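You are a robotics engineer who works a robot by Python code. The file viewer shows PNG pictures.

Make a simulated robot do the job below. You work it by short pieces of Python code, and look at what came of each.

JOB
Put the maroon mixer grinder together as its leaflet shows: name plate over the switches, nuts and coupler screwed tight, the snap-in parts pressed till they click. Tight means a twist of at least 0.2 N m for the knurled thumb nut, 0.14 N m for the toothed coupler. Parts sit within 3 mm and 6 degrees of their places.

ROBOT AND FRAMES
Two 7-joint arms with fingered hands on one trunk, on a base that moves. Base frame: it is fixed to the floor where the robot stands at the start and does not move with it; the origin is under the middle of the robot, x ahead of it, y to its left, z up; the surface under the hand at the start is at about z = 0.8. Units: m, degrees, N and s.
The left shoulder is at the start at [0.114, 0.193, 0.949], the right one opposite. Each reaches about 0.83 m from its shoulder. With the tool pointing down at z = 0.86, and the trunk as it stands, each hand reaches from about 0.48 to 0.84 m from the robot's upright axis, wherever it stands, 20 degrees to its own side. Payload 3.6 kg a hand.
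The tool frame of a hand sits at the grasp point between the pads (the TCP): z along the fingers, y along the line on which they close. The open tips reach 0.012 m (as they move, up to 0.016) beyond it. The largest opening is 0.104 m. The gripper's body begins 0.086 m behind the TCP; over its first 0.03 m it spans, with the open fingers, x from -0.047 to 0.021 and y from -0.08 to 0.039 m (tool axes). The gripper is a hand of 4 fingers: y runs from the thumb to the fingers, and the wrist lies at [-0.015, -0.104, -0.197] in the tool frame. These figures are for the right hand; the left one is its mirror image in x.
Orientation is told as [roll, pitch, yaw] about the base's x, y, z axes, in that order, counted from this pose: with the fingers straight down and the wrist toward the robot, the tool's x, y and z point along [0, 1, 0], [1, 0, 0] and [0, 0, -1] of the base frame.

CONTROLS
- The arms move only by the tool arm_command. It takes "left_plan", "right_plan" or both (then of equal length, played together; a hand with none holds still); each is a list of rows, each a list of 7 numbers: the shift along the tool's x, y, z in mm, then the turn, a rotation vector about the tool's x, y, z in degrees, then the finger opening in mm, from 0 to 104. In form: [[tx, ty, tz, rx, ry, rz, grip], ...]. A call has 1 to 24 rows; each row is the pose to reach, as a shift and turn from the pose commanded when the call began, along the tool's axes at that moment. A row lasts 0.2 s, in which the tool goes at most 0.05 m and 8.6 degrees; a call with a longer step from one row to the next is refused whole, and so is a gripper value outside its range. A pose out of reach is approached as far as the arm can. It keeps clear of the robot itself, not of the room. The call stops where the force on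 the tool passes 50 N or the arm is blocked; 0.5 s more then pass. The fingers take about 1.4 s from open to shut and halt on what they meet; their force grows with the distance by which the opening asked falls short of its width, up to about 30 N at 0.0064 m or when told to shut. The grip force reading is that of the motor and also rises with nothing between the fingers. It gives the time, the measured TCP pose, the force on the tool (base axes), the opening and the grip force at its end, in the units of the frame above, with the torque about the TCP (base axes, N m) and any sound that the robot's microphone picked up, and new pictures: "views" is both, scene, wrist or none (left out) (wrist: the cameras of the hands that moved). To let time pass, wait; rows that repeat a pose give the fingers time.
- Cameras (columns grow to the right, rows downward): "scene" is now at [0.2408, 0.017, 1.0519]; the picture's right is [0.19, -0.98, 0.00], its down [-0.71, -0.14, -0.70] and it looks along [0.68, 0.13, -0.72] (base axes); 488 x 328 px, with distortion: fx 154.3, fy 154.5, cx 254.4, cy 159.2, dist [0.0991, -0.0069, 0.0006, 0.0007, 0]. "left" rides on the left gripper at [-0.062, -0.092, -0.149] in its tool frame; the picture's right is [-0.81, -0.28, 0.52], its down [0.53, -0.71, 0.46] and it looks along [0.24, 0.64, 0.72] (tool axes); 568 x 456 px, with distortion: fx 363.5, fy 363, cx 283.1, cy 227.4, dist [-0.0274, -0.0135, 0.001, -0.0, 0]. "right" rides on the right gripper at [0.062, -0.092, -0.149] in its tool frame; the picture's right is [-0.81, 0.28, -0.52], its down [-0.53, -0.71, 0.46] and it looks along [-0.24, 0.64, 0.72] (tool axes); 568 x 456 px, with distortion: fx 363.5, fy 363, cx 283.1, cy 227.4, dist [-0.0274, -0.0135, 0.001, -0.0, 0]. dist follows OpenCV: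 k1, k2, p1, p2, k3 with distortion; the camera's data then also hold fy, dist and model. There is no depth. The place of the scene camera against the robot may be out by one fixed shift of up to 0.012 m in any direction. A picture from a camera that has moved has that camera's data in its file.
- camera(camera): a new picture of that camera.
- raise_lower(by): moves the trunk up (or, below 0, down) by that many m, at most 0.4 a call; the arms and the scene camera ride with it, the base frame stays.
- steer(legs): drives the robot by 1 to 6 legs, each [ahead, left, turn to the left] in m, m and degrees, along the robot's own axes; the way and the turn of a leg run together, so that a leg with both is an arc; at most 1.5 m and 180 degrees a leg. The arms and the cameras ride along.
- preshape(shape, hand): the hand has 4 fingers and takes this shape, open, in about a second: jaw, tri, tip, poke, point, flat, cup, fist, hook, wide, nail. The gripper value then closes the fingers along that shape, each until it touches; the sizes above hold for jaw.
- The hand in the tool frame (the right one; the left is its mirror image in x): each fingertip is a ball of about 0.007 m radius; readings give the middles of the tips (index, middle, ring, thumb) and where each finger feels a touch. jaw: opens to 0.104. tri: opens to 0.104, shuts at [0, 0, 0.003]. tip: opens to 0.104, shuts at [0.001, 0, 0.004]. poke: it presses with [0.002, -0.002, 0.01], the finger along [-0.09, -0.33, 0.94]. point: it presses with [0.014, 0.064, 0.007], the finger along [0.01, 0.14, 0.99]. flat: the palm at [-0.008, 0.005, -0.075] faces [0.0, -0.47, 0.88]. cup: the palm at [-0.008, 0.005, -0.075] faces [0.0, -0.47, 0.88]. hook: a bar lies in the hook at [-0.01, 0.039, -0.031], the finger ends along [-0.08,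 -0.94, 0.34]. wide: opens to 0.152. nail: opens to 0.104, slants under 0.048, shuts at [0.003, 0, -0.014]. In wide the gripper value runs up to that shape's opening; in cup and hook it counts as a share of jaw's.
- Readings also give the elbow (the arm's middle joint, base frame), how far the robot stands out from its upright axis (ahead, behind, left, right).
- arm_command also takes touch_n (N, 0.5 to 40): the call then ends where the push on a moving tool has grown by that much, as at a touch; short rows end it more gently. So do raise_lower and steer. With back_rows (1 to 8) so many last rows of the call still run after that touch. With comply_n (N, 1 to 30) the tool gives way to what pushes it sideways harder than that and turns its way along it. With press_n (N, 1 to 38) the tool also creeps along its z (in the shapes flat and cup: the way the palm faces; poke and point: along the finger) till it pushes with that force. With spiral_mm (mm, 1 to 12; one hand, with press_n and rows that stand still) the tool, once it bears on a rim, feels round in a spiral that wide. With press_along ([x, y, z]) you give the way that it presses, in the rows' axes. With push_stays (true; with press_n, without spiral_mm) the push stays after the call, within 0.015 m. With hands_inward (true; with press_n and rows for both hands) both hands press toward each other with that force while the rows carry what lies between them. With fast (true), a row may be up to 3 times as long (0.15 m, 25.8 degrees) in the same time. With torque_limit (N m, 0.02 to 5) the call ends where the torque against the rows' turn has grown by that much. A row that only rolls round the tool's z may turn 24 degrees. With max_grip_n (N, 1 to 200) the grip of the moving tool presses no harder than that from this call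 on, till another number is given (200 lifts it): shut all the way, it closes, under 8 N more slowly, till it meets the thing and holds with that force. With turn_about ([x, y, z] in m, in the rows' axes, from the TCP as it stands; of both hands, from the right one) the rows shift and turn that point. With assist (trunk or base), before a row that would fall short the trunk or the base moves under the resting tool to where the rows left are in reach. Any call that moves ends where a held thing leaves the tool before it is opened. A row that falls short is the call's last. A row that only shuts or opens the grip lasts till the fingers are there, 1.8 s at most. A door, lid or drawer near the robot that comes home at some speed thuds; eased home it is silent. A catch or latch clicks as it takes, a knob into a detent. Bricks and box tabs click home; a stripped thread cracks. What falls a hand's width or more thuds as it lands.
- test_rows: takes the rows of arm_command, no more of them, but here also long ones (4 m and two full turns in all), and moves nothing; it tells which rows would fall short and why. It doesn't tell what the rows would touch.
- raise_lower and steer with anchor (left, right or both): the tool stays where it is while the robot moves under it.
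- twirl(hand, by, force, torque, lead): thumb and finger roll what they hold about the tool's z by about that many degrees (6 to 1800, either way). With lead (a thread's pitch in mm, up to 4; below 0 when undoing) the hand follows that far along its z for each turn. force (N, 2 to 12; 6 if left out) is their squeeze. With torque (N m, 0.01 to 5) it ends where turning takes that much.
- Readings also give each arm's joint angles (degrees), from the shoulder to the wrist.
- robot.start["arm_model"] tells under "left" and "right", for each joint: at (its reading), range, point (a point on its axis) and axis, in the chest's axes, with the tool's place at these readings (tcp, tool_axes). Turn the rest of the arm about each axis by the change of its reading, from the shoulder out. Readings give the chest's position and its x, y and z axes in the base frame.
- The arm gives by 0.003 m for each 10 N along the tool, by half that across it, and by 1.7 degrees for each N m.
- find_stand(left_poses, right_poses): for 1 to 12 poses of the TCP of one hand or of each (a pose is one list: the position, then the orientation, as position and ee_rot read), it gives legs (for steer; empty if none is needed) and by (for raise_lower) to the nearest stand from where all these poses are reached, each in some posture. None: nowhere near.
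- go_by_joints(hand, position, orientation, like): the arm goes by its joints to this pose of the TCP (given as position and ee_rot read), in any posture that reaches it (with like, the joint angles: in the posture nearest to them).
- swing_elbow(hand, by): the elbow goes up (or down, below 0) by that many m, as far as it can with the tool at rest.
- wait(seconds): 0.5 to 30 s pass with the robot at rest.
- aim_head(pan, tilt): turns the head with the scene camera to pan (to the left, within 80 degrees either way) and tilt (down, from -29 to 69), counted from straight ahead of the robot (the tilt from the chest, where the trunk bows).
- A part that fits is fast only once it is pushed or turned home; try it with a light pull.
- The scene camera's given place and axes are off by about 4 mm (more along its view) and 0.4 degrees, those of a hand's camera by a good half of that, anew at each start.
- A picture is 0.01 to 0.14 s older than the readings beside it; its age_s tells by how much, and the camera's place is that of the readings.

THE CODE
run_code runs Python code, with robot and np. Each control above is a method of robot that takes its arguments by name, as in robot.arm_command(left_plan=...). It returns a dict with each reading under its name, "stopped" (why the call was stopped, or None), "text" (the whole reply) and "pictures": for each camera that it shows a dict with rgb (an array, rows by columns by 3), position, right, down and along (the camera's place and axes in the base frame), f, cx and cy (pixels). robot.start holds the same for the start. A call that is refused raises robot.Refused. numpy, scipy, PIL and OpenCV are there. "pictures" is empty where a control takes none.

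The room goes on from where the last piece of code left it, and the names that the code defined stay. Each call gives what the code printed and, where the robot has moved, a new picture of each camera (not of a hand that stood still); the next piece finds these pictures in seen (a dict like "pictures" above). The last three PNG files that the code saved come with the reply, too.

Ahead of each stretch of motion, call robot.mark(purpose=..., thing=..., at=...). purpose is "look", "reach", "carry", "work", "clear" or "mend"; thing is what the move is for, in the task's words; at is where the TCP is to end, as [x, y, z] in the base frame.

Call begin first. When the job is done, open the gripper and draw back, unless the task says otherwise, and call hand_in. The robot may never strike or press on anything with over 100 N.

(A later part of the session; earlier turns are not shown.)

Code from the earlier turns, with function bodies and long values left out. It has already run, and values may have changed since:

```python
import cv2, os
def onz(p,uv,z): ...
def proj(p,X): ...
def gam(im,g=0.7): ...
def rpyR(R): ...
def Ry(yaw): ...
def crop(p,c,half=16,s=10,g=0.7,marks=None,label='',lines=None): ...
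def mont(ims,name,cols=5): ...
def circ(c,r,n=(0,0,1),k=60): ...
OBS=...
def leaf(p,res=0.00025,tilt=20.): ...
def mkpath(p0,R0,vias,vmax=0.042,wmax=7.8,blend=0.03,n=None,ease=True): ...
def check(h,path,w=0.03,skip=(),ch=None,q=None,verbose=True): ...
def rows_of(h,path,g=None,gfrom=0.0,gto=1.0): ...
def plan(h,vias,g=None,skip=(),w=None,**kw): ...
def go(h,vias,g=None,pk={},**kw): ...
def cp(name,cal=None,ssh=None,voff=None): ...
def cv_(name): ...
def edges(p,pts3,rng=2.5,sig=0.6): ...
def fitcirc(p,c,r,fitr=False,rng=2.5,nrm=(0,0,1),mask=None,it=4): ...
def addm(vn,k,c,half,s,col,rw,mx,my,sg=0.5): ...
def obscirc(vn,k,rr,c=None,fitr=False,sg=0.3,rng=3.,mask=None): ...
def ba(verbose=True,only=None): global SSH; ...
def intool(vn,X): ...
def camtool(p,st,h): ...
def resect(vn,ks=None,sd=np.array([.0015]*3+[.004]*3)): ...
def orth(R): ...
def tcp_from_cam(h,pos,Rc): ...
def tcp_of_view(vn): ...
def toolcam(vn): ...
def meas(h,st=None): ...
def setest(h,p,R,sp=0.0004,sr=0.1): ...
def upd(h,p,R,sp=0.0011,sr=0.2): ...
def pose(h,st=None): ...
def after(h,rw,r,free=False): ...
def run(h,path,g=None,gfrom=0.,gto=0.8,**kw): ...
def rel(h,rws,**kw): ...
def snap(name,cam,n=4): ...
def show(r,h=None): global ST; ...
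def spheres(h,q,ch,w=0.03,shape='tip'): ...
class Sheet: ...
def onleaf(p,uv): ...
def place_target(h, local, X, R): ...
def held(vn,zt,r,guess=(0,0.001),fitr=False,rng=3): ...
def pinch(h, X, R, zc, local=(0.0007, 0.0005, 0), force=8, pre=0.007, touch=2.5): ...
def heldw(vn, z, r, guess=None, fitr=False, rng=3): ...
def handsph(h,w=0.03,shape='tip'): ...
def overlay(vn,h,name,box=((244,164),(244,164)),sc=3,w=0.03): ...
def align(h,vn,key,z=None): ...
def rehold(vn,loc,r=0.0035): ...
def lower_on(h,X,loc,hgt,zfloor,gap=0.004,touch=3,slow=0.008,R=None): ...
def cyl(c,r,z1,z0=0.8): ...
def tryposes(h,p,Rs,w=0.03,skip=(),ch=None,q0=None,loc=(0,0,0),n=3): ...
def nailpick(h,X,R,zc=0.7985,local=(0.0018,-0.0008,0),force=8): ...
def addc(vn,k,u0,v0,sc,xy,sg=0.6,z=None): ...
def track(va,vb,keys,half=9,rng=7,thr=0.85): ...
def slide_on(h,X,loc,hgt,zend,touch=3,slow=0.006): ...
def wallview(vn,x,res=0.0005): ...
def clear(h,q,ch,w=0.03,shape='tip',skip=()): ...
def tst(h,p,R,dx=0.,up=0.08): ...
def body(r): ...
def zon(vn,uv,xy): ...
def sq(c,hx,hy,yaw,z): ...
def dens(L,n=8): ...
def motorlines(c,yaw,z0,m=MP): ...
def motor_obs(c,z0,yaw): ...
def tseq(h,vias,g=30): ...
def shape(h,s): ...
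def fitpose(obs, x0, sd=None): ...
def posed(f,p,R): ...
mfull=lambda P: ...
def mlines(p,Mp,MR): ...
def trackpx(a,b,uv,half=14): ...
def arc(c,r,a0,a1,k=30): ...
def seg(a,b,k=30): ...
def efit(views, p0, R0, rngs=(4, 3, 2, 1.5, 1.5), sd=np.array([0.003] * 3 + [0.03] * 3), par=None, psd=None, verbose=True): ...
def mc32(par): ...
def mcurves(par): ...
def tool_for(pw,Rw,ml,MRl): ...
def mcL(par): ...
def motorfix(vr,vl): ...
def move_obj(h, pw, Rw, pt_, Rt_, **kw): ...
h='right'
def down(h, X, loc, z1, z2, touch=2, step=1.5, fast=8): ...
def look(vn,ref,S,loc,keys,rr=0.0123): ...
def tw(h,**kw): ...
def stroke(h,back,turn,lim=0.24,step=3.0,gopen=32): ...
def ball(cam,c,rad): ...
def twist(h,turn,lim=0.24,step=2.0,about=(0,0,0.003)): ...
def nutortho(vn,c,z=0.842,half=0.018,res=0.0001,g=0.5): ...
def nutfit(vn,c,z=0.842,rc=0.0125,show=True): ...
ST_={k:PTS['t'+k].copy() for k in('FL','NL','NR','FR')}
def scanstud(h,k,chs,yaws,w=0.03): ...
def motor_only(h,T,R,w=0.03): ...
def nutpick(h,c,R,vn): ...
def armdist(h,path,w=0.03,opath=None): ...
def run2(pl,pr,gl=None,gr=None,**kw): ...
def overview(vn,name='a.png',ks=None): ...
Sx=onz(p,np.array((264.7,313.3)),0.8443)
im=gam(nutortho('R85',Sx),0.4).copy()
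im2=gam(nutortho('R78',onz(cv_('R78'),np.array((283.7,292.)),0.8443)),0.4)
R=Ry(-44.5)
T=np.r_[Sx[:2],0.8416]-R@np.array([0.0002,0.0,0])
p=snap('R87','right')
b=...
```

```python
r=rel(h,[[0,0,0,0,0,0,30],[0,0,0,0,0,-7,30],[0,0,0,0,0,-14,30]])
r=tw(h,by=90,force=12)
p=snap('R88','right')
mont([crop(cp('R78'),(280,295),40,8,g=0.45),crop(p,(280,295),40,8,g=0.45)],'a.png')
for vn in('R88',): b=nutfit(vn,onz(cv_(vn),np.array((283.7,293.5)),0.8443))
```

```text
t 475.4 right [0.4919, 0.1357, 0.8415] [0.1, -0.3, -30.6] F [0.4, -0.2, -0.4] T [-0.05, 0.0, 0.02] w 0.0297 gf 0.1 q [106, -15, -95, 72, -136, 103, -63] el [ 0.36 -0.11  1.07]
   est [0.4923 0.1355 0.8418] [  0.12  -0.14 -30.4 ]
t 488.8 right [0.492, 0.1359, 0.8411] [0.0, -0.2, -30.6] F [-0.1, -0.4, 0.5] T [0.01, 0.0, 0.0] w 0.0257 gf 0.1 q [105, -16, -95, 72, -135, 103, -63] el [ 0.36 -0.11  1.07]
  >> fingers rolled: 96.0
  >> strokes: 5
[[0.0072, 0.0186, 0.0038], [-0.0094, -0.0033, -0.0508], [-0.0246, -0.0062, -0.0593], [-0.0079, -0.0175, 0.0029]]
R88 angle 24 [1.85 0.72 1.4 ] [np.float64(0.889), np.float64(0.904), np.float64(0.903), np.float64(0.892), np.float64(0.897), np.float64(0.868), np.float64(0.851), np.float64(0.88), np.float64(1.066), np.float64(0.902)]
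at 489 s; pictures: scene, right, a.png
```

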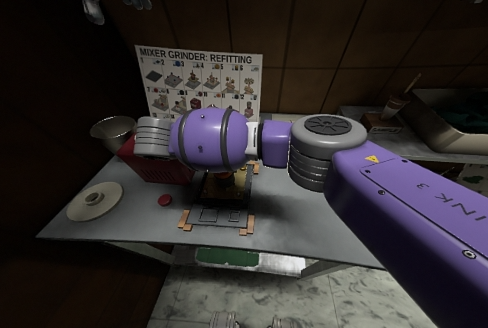

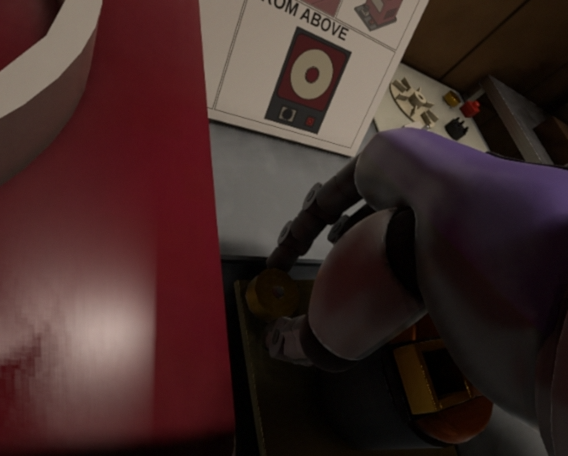

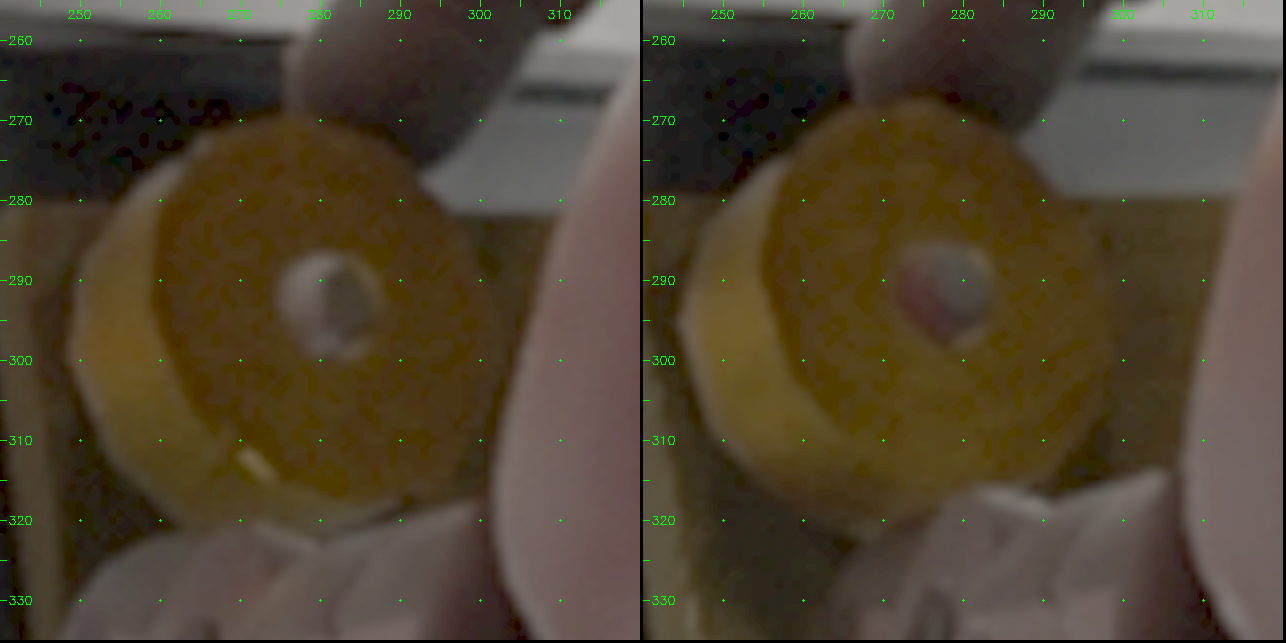

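```python
ims=[]
for vn,uv in(('R73',(282.5,294)),('R76',(283.7,292.)),('R78',(283.7,292.)),('R86',(284,294.7)),('R87',(283.5,294.3)),('R88',(279.8,290.3))):
    c=onz(cv_(vn),np.array(uv),0.8443);b=nutfit(vn,c)
    im=gam(nutortho(vn,c),0.4).copy();cv2.putText(im,vn+' %d'%b[1],(5,20),0,0.6,(0,255,0),1);ims.append(im)
mont(ims,'a.png',3)
```

```text
R73 angle 21 [ 0.71 -1.78  0.47] [np.float64(1.259), np.float64(1.238), np.float64(1.257), np.float64(1.245), np.float64(1.084), np.float64(1.293), np.float64(1.314), np.float64(1.323), np.float64(1.309), np.float64(1.274)]
R76 angle 0 [ 0.19 -0.25  0.31] [np.float64(1.244), np.float64(1.238), np.float64(1.243), np.float64(1.213), np.float64(1.171), np.float64(1.152), np.float64(1.158), np.float64(1.18), np.float64(1.169), np.float64(1.223)]
R78 angle 0 [0.24 0.17 0.37] [np.float64(1.26), np.float64(1.229), np.float64(1.218), np.float64(1.199), np.float64(1.159), np.float64(1.174), np.float64(1.171), np.float64(1.216), np.float64(1.239), np.float64(1.256)]
R86 angle 9 [-0.36 -0.3   0.8 ] [np.float64(1.389), np.float64(1.355), np.float64(1.398), np.float64(1.419), np.float64(1.389), np.float64(1.394), np.float64(1.3), np.float64(1.356), np.float64(1.302), np.float64(1.375)]
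R87 angle 15 [ 0.94 -0.54  0.11] [np.float64(1.269), np.float64(1.255), np.float64(1.264), np.float64(1.273), np.float64(1.276), np.float64(1.318), np.float64(1.306), np.float64(1.316), np.float64(1.306), np.float64(1.282)]
R88 angle 24 [ 0.28 -0.07  0.41] [np.float64(1.231), np.float64(1.222), np.float64(1.205), np.float64(1.208), np.float64(1.214), np.float64(1.22), np.float64(1.261), np.float64(1.272), np.float64(1.277), np.float64(1.266)]
at 489 s; pictures: a.png
```

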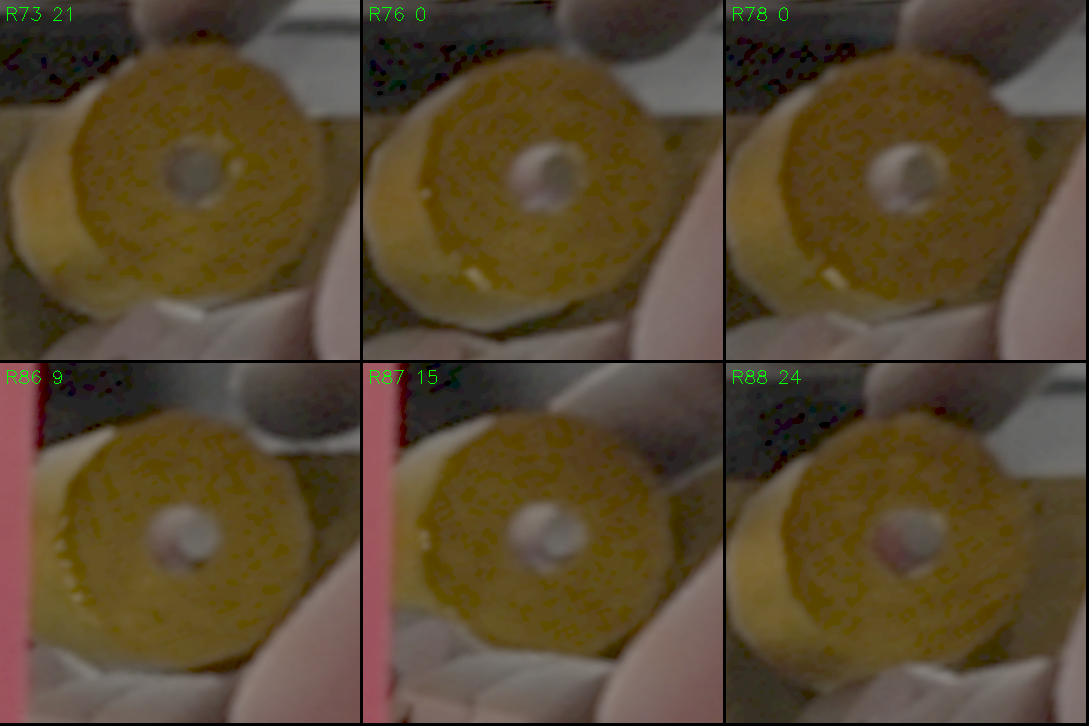

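```python
tc=toolcam('R88');X=onz(tc,np.array((279.8,290.3)),-0.003);print(X*1000)
dx,dy=X[0]*1000-0.0,X[1]*1000+0.3
r=rel(h,[[0,0,0,0,0,0,31],[dx,dy,0,0,0,-4.5,31],[dx,dy,0,0,0,-4.5,31]])
p=snap('R89','right')
r=rel(h,[[0,0,0,0,0,0,0]],max_grip_n=200);print(r['right_fingertips'])
p=snap('R90','right')
mont([crop(cp('R89'),(280,295),40,8,g=0.45,marks=[proj(tc,np.array([0,0,-0.003]))]),crop(p,(280,295),40,8,g=0.45,marks=[proj(tc,np.array([0,0,-0.003]))])],'a.png')
```

```text
[ 2.8001  0.4511 -3.    ]
t 489.7 right [0.4936, 0.1379, 0.842] [0.0, -0.1, -26.1] F [0.3, 0.4, -0.2] T [0.02, 0.02, -0.03] w 0.0323 gf 0.0 q [106, -14, -96, 74, -136, 100, -66] el [ 0.36 -0.12  1.07]
   est [0.4942 0.1377 0.8416] [  0.01  -0.12 -26.07]
t 491.2 right [0.4935, 0.138, 0.8416] [0.1, -0.1, -26.1] F [-0.4, -0.3, 0.1] T [-0.03, 0.04, 0.04] w 0.0199 gf 13.4 q [106, -14, -96, 74, -136, 100, -66] el [ 0.36 -0.12  1.08]
  >> right_touch: [[0.0007, 0.0117, 0.0028], -, -, [0.0005, -0.0138, 0.002]]
   est [0.4942 0.1379 0.8417] [  0.04  -0.11 -26.09]
[[-0.0004, 0.0152, 0.002], [-0.0096, -0.0026, -0.0529], [-0.0253, -0.0071, -0.0611], [-0.0015, -0.0183, 0.0015]]
at 491 s; pictures: scene, right, a.png
```

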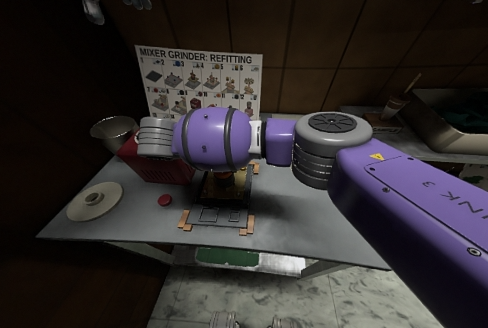

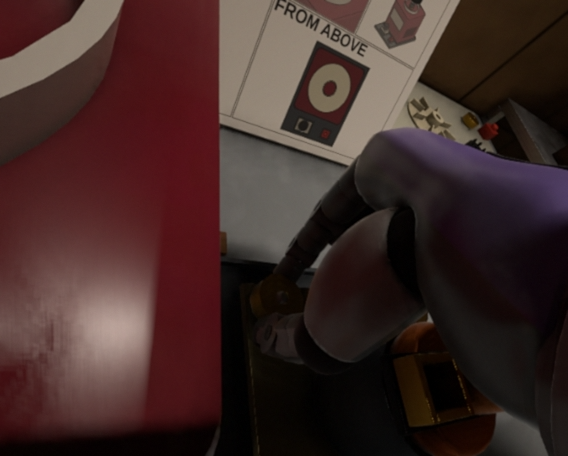

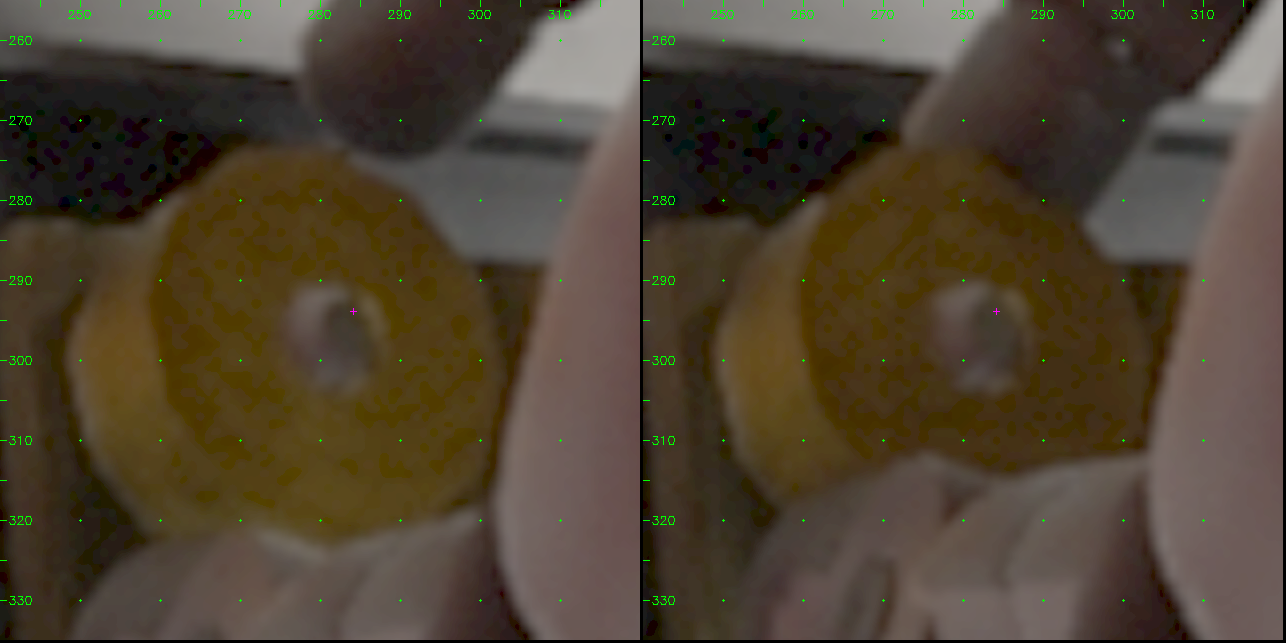

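```python
r=rel(h,[[0,0,0,0,0,0,0]]*3);print(r['right_fingertips'][0],r['right_fingertips'][3])
r=twist(h,8,0.10,1.0,about=(0,-0.001,0.003))
p=snap('R91','right')
mont([crop(cp('R90'),(280,295),40,8,g=0.45),crop(p,(280,295),40,8,g=0.45,marks=[proj(tc,np.array([0,0,-0.003]))])],'a.png')
```

```text
t 492.0 right [0.4935, 0.1379, 0.8416] [0.1, -0.1, -26.1] F [1.2, 1.5, 0.0] T [-0.03, 0.01, 0.04] w 0.0207 gf 13.6 q [106, -14, -96, 74, -136, 100, -66] el [ 0.36 -0.12  1.08]
  >> right_touch: [[0.0004, 0.0119, 0.0031], -, -, [0.0, -0.0143, 0.0019]]
   est [0.4942 0.1379 0.8417] [  0.06  -0.1  -26.09]
[-0.0004, 0.0152, 0.002] [-0.0015, -0.0183, 0.0015]
STOP: stopped in row 7 (right hand): the torque grew by the amount asked; the commanded pose is now the measured one
t 494.3 right [0.4943, 0.1385, 0.8422] [0.1, 0.1, -32.1] F [0.5, 0.1, 1.2] T [0.03, -0.04, 0.12] w 0.0178 gf 29.9 q [106, -17, -95, 70, -135, 103, -62] el [ 0.36 -0.1   1.07]
  >> right_touch: [[-0.0002, 0.0114, 0.0029], -, -, [-0.0007, -0.0132, 0.0019]]
   est [0.4943 0.1385 0.8422] [  0.1   0.1 -32.1]
[0.0014, 0.0136, 0.0022] [-0.0037, -0.018, 0.0022]
at 494 s; pictures: scene, right, a.png
```

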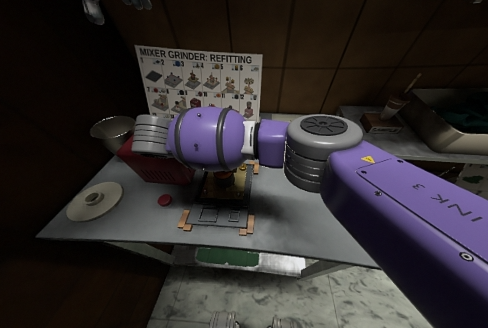

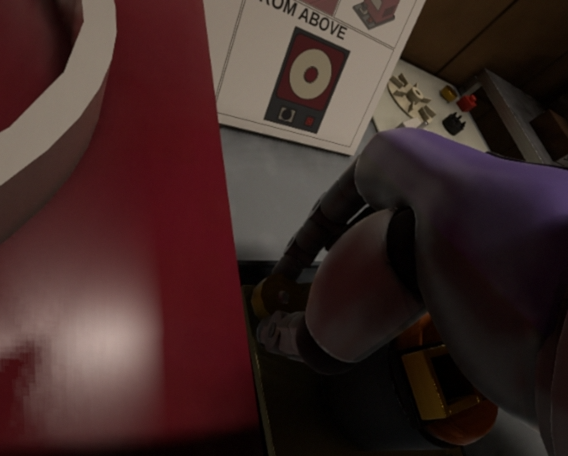

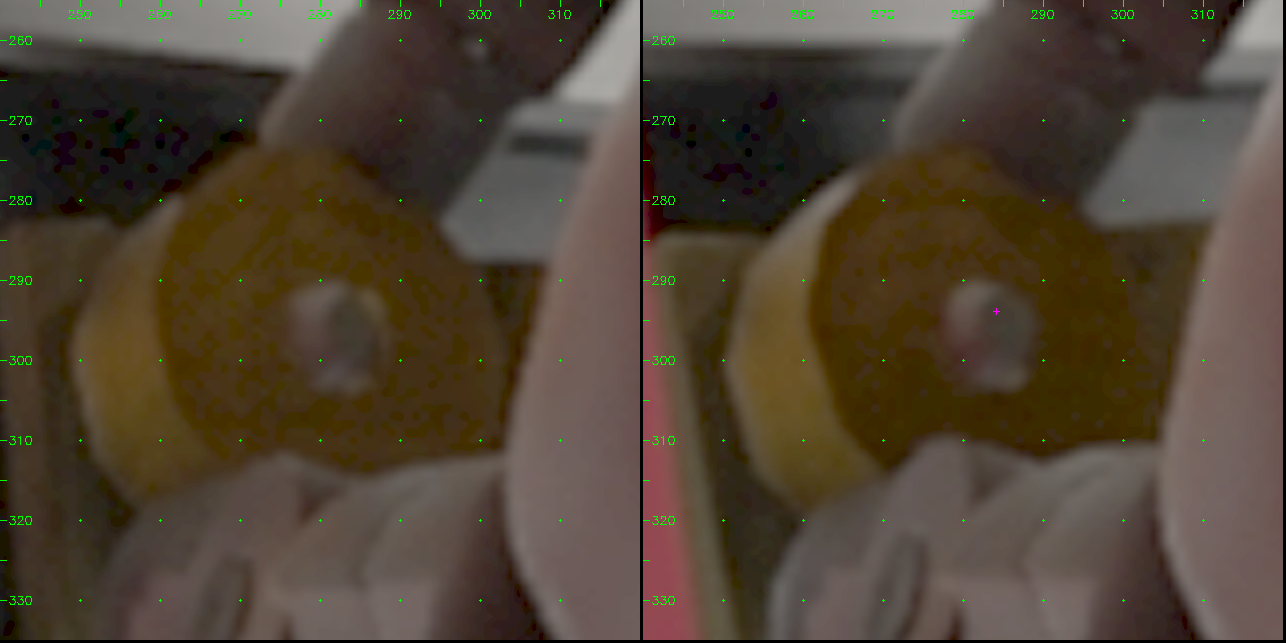

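```python
r=twist(h,9,0.11,1.0,about=(0,-0.001,0.003))
p=snap('R92','right')
mont([crop(cp('R91'),(280,295),40,8,g=0.45),crop(p,(280,295),40,8,g=0.45,marks=[proj(tc,np.array([0,0,-0.003]))])],'a.png')
```

```text
STOP: stopped in row 4 (right hand): the torque grew by the amount asked; the commanded pose is now the measured one
t 495.6 right [0.4941, 0.1384, 0.8422] [0.1, 0.1, -33.8] F [0.1, -0.7, 0.2] T [0.02, 0.0, 0.2] w 0.0176 gf 29.9 q [105, -17, -95, 68, -135, 104, -61] el [ 0.35 -0.1   1.07]
  >> right_touch: [[0.0006, 0.0109, 0.0034], -, -, [-0.0006, -0.0141, 0.0021]]
   est [0.4941 0.1384 0.8422] [  0.1   0.1 -33.8]
[0.0014, 0.0136, 0.0022] [-0.002, -0.019, 0.0029]
at 496 s; pictures: scene, a.png
```

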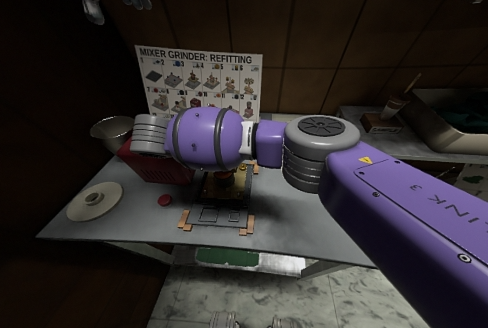

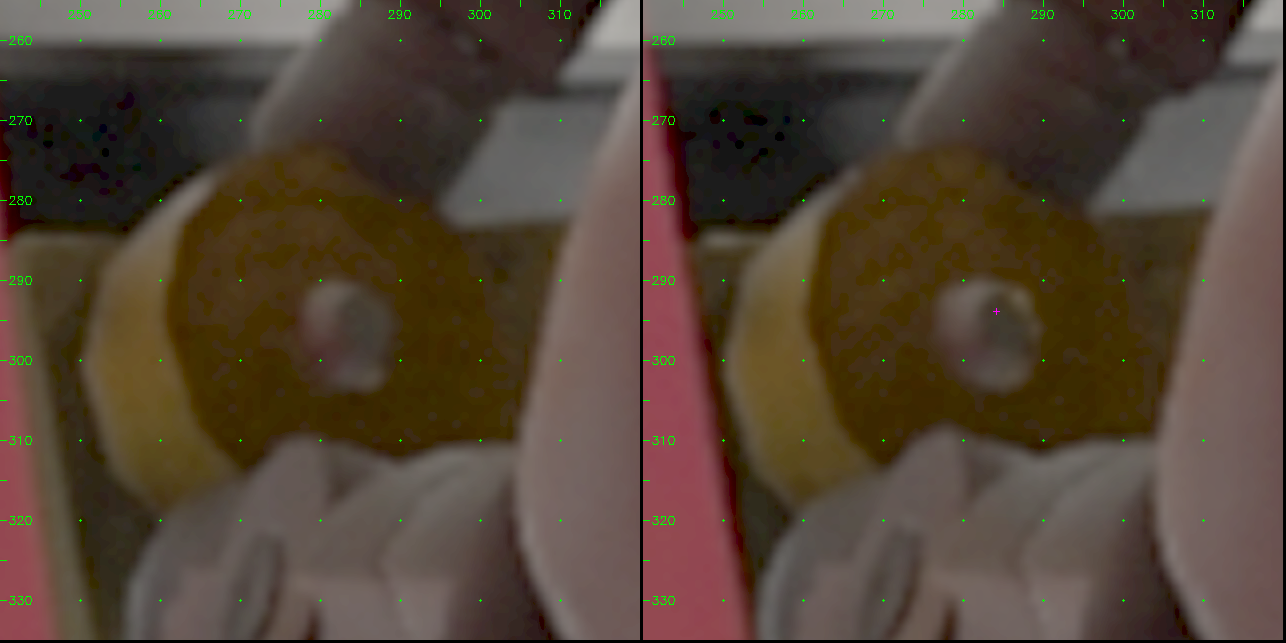

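```python
r=twist(h,6,0.06,0.75,about=(0,-0.001,0.003))
p=snap('R93','right')
mont([crop(cp('R92'),(280,295),40,8,g=0.45),crop(p,(280,295),40,8,g=0.45,marks=[proj(tc,np.array([0,0,-0.003]))])],'a.png')
```

```text
STOP: stopped in row 8 (right hand): the torque grew by the amount asked; the commanded pose is now the measured one
t 498.8 right [0.493, 0.1373, 0.8409] [0.2, -0.1, -38.5] F [-0.7, -1.4, 0.2] T [0.01, -0.02, 0.29] w 0.0176 gf 30.5 q [105, -19, -94, 65, -134, 105, -59] el [ 0.35 -0.09  1.07]
  >> right_touch: [[-0.0005, 0.0103, 0.0031], -, -, [0.0019, -0.0139, 0.0018]]
   est [0.493  0.1373 0.8409] [  0.2  -0.1 -38.5]
[0.0013, 0.0149, 0.0033] [-0.0016, -0.0189, 0.0025]
at 499 s; pictures: scene, right, a.png
```

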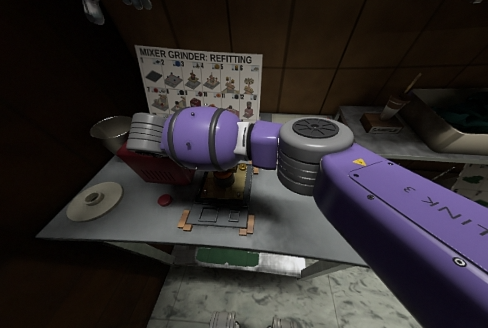

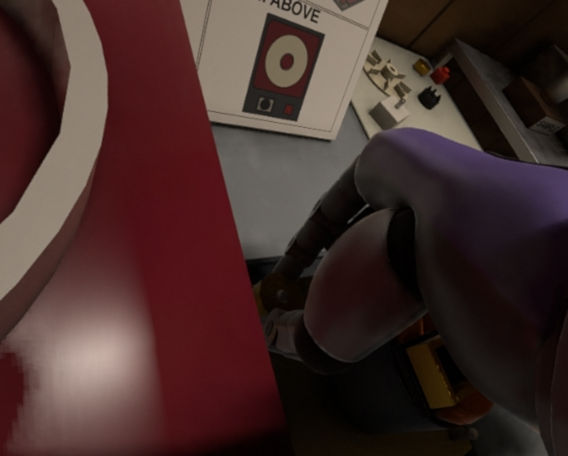

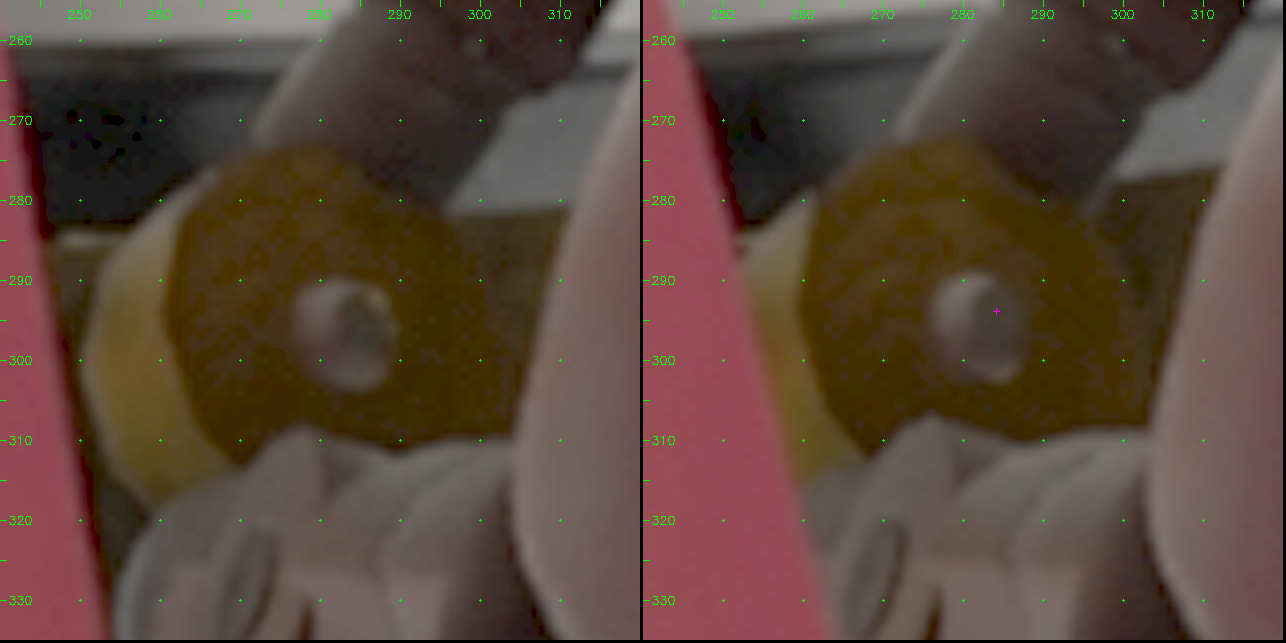

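```python
robot.mark(purpose='clear',thing='knurled thumb nut',at=[0.51,0.135,0.875])
rel(h,[[0,0,0,0,0,0,35]])
OBS['nFL']=cyl(ST_['FL'][:2],0.0125,0.8443,0.828)
P_,R_=pose(h);SF=np.array([0.494,0.038,0.8443]);R=Ry(61.5);Th=np.r_[SF[:2],0.860]
robot.mark(purpose='reach',thing='knurled thumb nut',at=[0.494,0.038,0.8415])
path=plan(h,[(P_+[0.001,0,0.022],R_),([0.545,0.115,0.875],Ry(-25)),([0.555,0.04,0.878],Ry(25)),(Th+[0.012,-0.008,0.008],Ry(56)),(Th,R)],g=35,blend=0.015)
print(armdist(h,path)[::3])
r=run(h,path,g=35)
p=snap('R94','right');track('R57','R94',['kC','kE'],half=8,rng=7,thr=0.7);q=cv_('R94')
mont([crop(q,(268,305),40,10,g=0.45,lines=[proj(q,circ(SF,0.0022))])],'b.png')
```

```text
t 500.2 right [0.4931, 0.1374, 0.8409] [0.1, -0.1, -39.0] F [1.1, -0.2, 0.5] T [-0.03, -0.01, 0.03] w 0.0368 gf 0.1 q [105, -19, -94, 65, -134, 106, -58] el [ 0.35 -0.09  1.07]
   est [0.4932 0.1373 0.8411] [  0.18  -0.11 -38.56]
check right 15 rows; unreach [] clear [(0.008, 'nFR', 'row14', 's0'), (0.009, 'motor', 'row0', 's15'), (0.009, 'nFL', 'row0', 's4')] q [ 114.   26.  -99.  102. -111.   45. -157.]
every row is in reach
[(np.float64(0.073), 25, 4), (np.float64(0.095), 25, 4), (np.float64(0.153), 10, 4), (np.float64(0.205), 11, 4), (np.float64(0.244), 10, 4)]
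t 503.6 right [0.4924, 0.0376, 0.86] [-0.3, 0.1, 60.9] F [0.5, 0.2, 0.2] T [0.03, 0.02, -0.02] w 0.0368 gf 0.0 q [114, 26, -98, 103, -113, 46, -156] el [ 0.37 -0.33  1.11]
   est [0.4932 0.0378 0.86  ] [-0.24  0.08 61.01]
tracked [('kC', [-0.2, 0.0], 0.99), ('kE', [-1.2, 0.2], 0.83)]
off [0.63 0.03 0.06] [-0.05 -0.01  0.1 ] res px 0.09
at 504 s; pictures: scene, right, b.png
```

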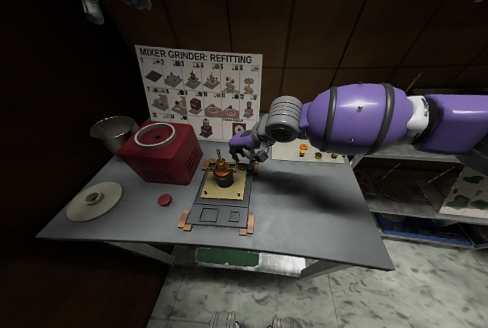

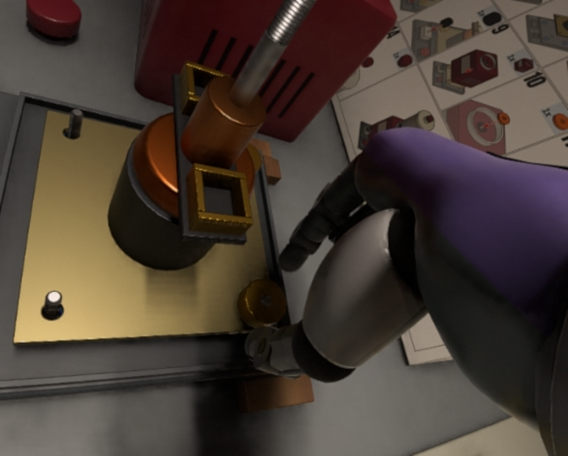

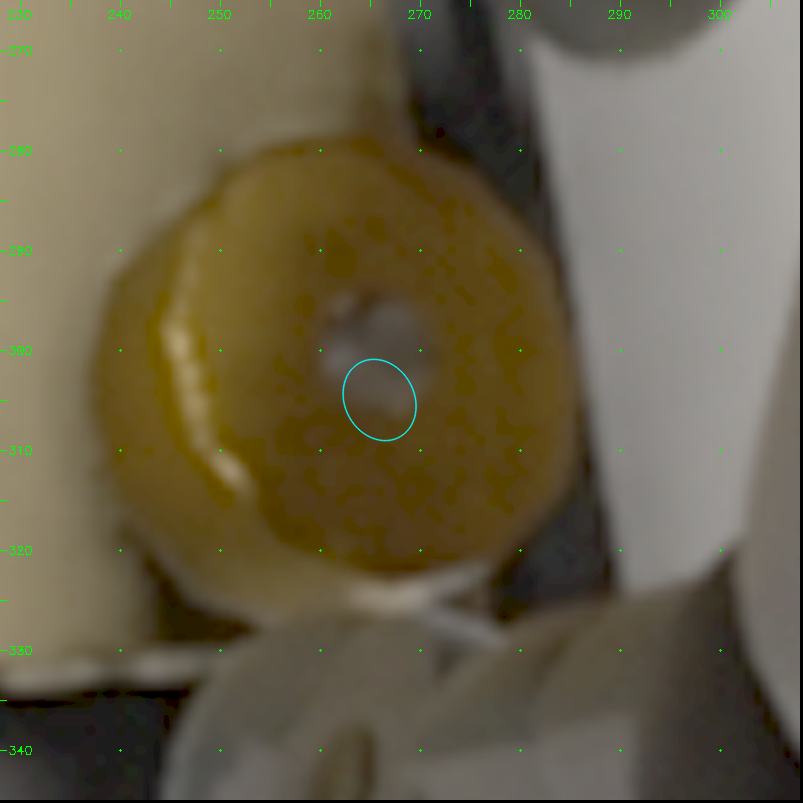

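```python
Sx=onz(q,np.array((267.3,299.5)),0.8443);print(Sx);b=nutfit('R94',Sx)
def flatyaw(corner,near,psi=5): 
    y=corner+15-psi;return y+30*round((near-y)/30)
yw=flatyaw(b[1],60);print(yw)
def ontonut(h,Sx,yaw,vn,z=0.8416):
    R=Ry(yaw);T=np.r_[Sx[:2],z]-R@np.array([0,-0.0006,0])
    r=run(h,[(T+[0,0,dz],R) for dz in(0.015,0.007,0.002,0)],g=33,touch_n=3)
    p=snap(vn,h);tc=toolcam(vn)
    mont([crop(p,proj(tc,np.zeros(3)),40,10,g=0.45,marks=[proj(tc,np.array([0,-0.0006,-0.0027]))])],'a.png')
ontonut(h,Sx,yw,'R95')
```

```text
[0.4953 0.041  0.8443]
R94 angle 24 [0.59 0.5  0.43] [np.float64(1.573), np.float64(1.536), np.float64(1.512), np.float64(1.541), np.float64(1.557), np.float64(1.579), np.float64(1.587), np.float64(1.607), np.float64(1.62), np.float64(1.603)]
64
t 504.9 right [0.4959, 0.0442, 0.8424] [0.4, -0.1, 63.9] F [0.2, -0.2, 0.5] T [-0.03, -0.01, 0.0] w 0.0363 gf 0.1 q [112, 24, -99, 99, -110, 43, -162] el [ 0.37 -0.32  1.1 ]
   est [0.4956 0.0417 0.8416] [ 0.03 -0.01 63.99]
at 505 s; pictures: scene, right, a.png
```

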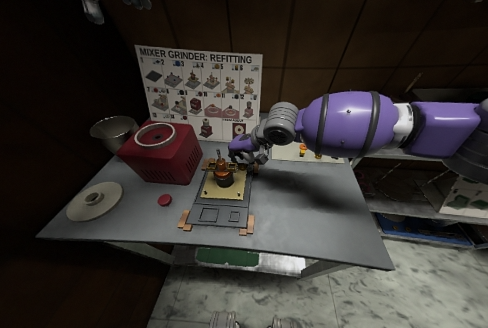

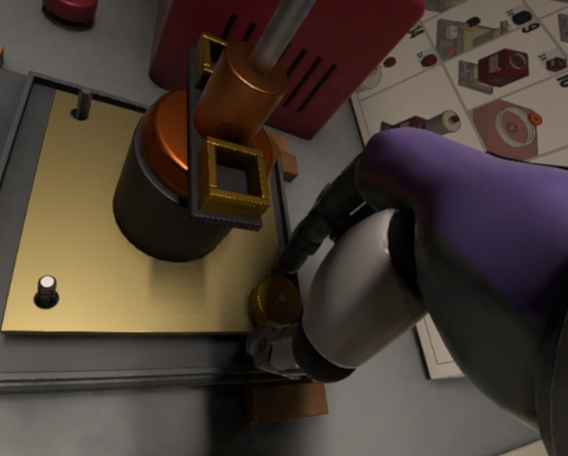

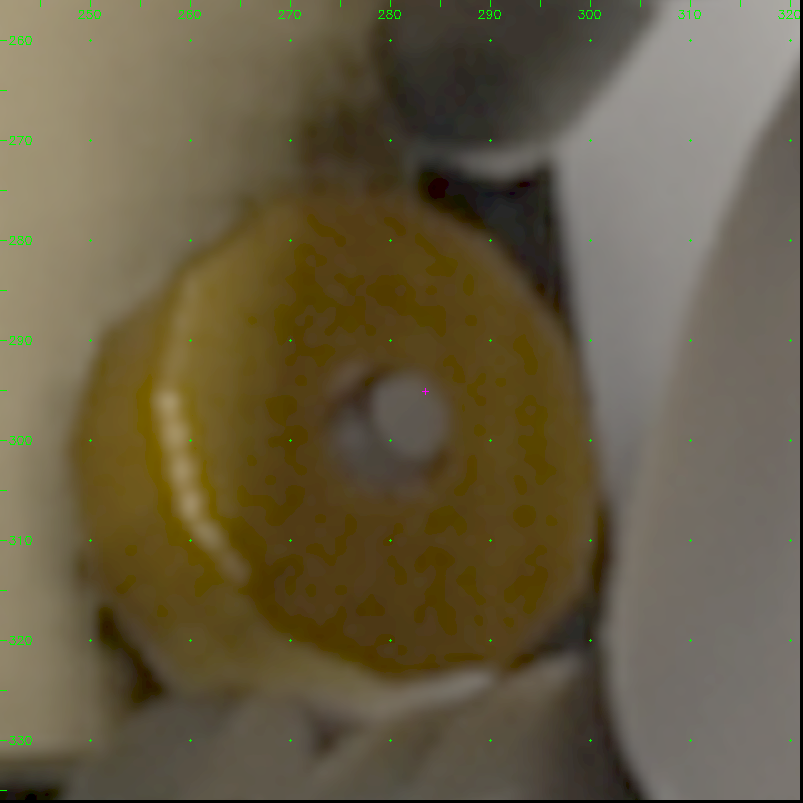

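```python
robot.mark(purpose='work',thing='knurled thumb nut',at=[0.4953,0.041,0.8415])
rel(h,[[0.2,-0.9,0.2,0,0,0,30]])
r=rel(h,[[0,0,0,0,0,0,0]],max_grip_n=200);print(r['right_fingertips'][0],r['right_fingertips'][3])
def tight2(h,about=(0,-0.001,0.003),t1=10):
    r=twist(h,t1,0.14,1.0,about=about)
    if r['stopped'] and 'torque' in r['stopped']:
        tz=r[h+'_ft_torque'][2];r=twist(h,9,max(0.04,0.26-tz),0.75,about=about)
    return r
r=tight2(h)
p=snap('R96','right')
mont([crop(cp('R95'),(280,295),40,8,g=0.45),crop(p,(280,295),40,8,g=0.45,marks=[proj(tc,np.array([0,0,-0.003]))])],'a.png')
```

```text
t 505.8 right [0.4939, 0.0414, 0.8407] [0.5, -0.1, 63.8] F [0.3, -0.8, -0.5] T [0.02, 0.02, 0.02] w 0.0306 gf 0.1 q [112, 25, -99, 100, -110, 43, -162] el [ 0.37 -0.33  1.1 ]
   est [0.495  0.0411 0.8414] [ 0.1  -0.03 63.97]
t 507.1 right [0.4905, 0.0431, 0.842] [0.7, 0.0, 64.1] F [-7.5, 2.3, 0.1] T [0.03, 0.0, 0.09] w 0.0181 gf 29.6 q [112, 25, -99, 100, -110, 43, -162] el [ 0.37 -0.32  1.1 ]
  >> right_touch: [[0.0003, 0.0107, 0.0031], -, -, [0.0007, -0.0122, 0.002]]
   est [0.4947 0.0412 0.8415] [ 0.16 -0.02 63.98]
[0.0015, 0.0139, 0.0031] [0.0006, -0.0168, 0.0025]
t 510.3 right [0.4899, 0.0432, 0.8417] [0.9, 0.0, 54.5] F [-9.3, 3.6, 0.3] T [-0.01, 0.07, 0.15] w 0.017 gf 29.7 q [110, 25, -98, 103, -121, 48, -145] el [ 0.37 -0.33  1.09]
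  >> right_touch: [[0.0012, 0.0103, 0.0028], -, -, [-0.0007, -0.0119, 0.0019]]
   !! pose off from the expected by [-4.8  2.   0.2]
   est [0.49   0.0432 0.8417] [ 0.27 -0.02 54.06]
[0.003, 0.0127, 0.0026] [0.0, -0.0163, 0.0021]
at 510 s; pictures: scene, right, a.png
```

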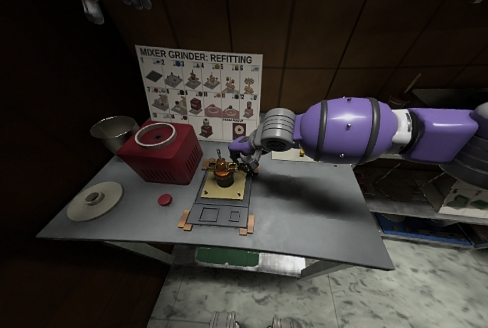

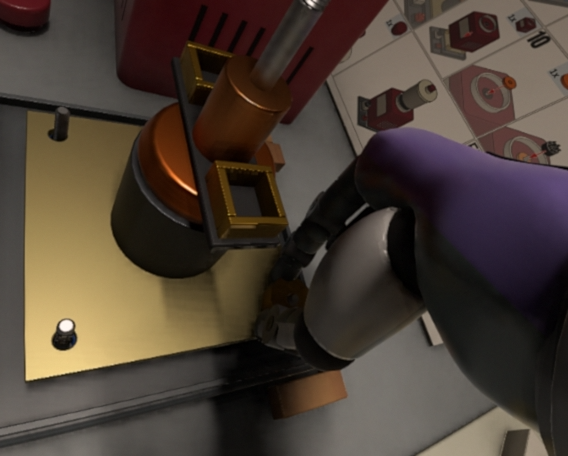

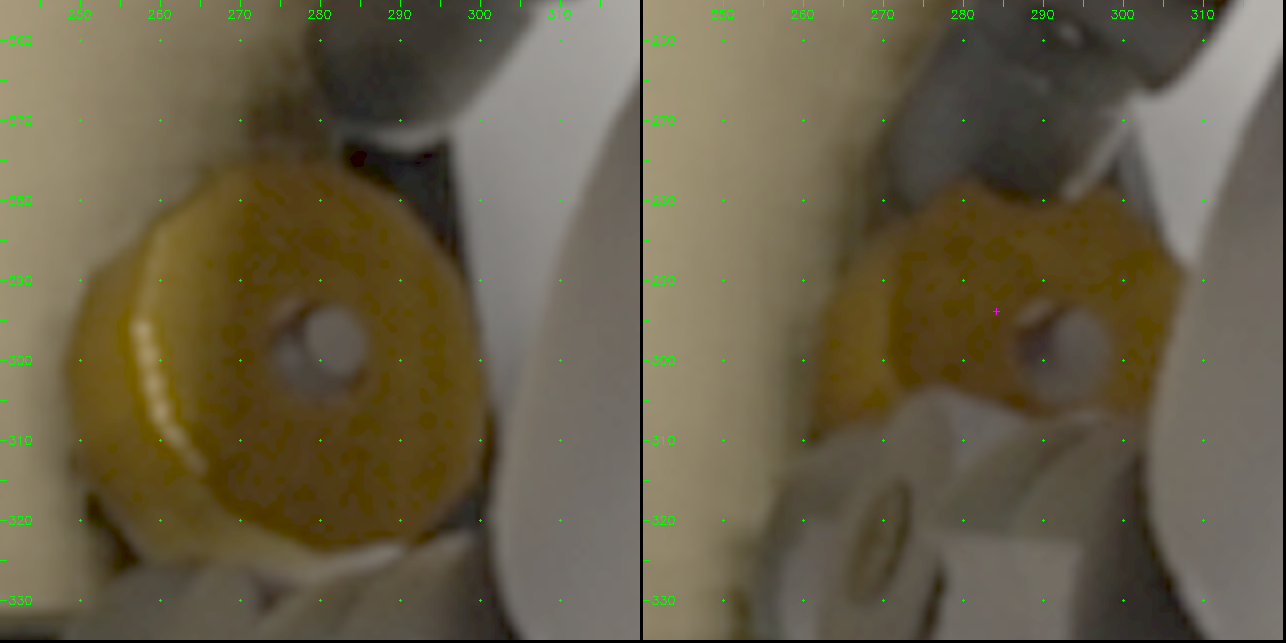

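```python
robot.mark(purpose='mend',thing='knurled thumb nut',at=[0.4953,0.041,0.8415])
setest(h,np.array([0.4947,0.0412,0.8415]),pose(h)[1],0.001,0.2)
r=rel(h,[[0,0,0,0,0,0,33],[0,0,0,0,0,0,33],[0,0,0,0,0,-4,33],[0,0,0,0,0,-8,33],[0,0,0,0,0,-8,33]])
p=snap('R97','right')
mont([crop(p,(280,295),40,10,g=0.45,marks=[proj(tc,np.array([0,-0.0006,-0.0027]))])],'a.png')
```

```text
t 512.5 right [0.4942, 0.04, 0.8419] [0.1, 0.0, 61.9] F [0.2, 0.0, 0.2] T [0.02, -0.03, -0.01] w 0.0332 gf 0.2 q [112, 25, -99, 100, -113, 44, -158] el [ 0.37 -0.33  1.1 ]
   est [0.4945 0.0406 0.8417] [ 0.21 -0.03 62.01]
at 512 s; pictures: scene, right, a.png
```

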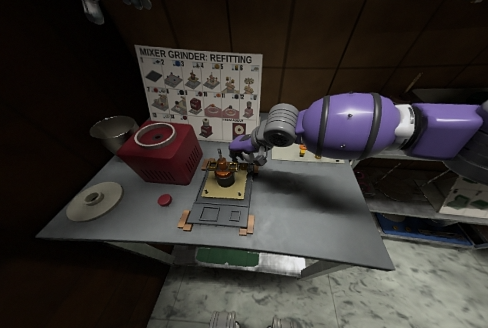

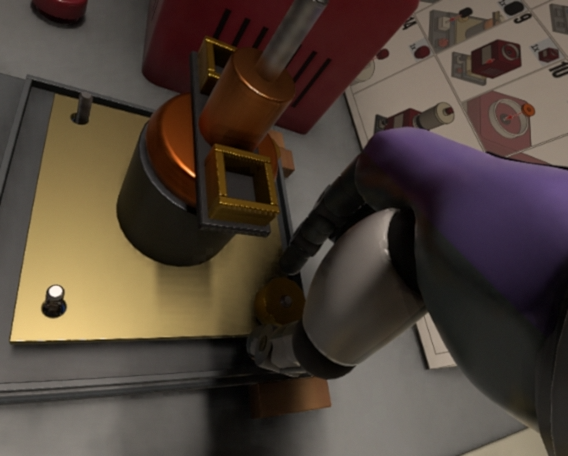

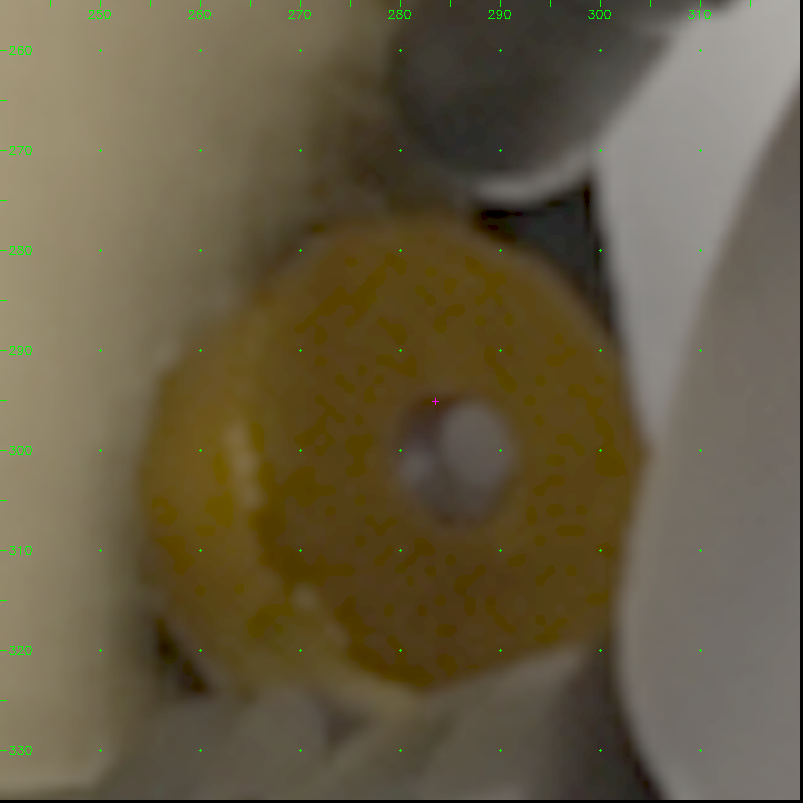

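```python
tc=toolcam('R97');X=onz(tc,np.array((287.3,299.3)),-0.0027);print(X*1000)
b=nutfit('R97',onz(cp('R97'),np.array((287.3,299.3)),0.8443));yw=flatyaw(b[1],62);print(yw)
dyaw=yw-rpyR(pose(h)[1])[2]
if abs(dyaw)<2.5: dyaw=0
r=rel(h,[[X[0]*1000-0.3,X[1]*1000+0.6,0,0,0,-dyaw,30]]*2)
r=rel(h,[[0,0,0,0,0,0,0]],max_grip_n=12);print(r['right_fingertips'][0],r['right_fingertips'][3])
p=snap('R98','right')
mont([crop(p,(280,295),40,10,g=0.45,marks=[proj(tc,np.array([0,-0.0006,-0.0027]))])],'a.png')
```

```text
[-2.6166 -1.5791 -2.7   ]
R97 angle 27 [-0.42  1.23 -0.08] [np.float64(1.198), np.float64(1.204), np.float64(1.206), np.float64(1.209), np.float64(1.189), np.float64(1.206), np.float64(1.201), np.float64(1.113), np.float64(1.146), np.float64(1.221)]
67
t 513.5 right [0.497, 0.0398, 0.8418] [0.1, 0.0, 66.9] F [-0.3, -0.1, -0.2] T [0.05, 0.01, 0.0] w 0.03 gf 0.0 q [112, 25, -99, 98, -106, 42, -168] el [ 0.37 -0.33  1.1 ]
   est [0.497  0.0389 0.8419] [ 0.14 -0.04 66.97]
t 514.8 right [0.4966, 0.0379, 0.8422] [0.1, 0.2, 66.8] F [0.4, -1.9, 0.3] T [0.01, -0.01, -0.01] w 0.0221 gf 12.3 q [112, 25, -99, 98, -106, 42, -168] el [ 0.37 -0.33  1.1 ]
  >> right_touch: [[0.0018, 0.0109, 0.0047], -, -, [0.0009, -0.0141, 0.0032]]
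   est [0.4969 0.0387 0.8419] [ 0.13  0.02 66.93]
[0.0018, 0.0151, 0.0038] [-0.0001, -0.0192, 0.0033]
at 515 s; pictures: scene, right, a.png
```

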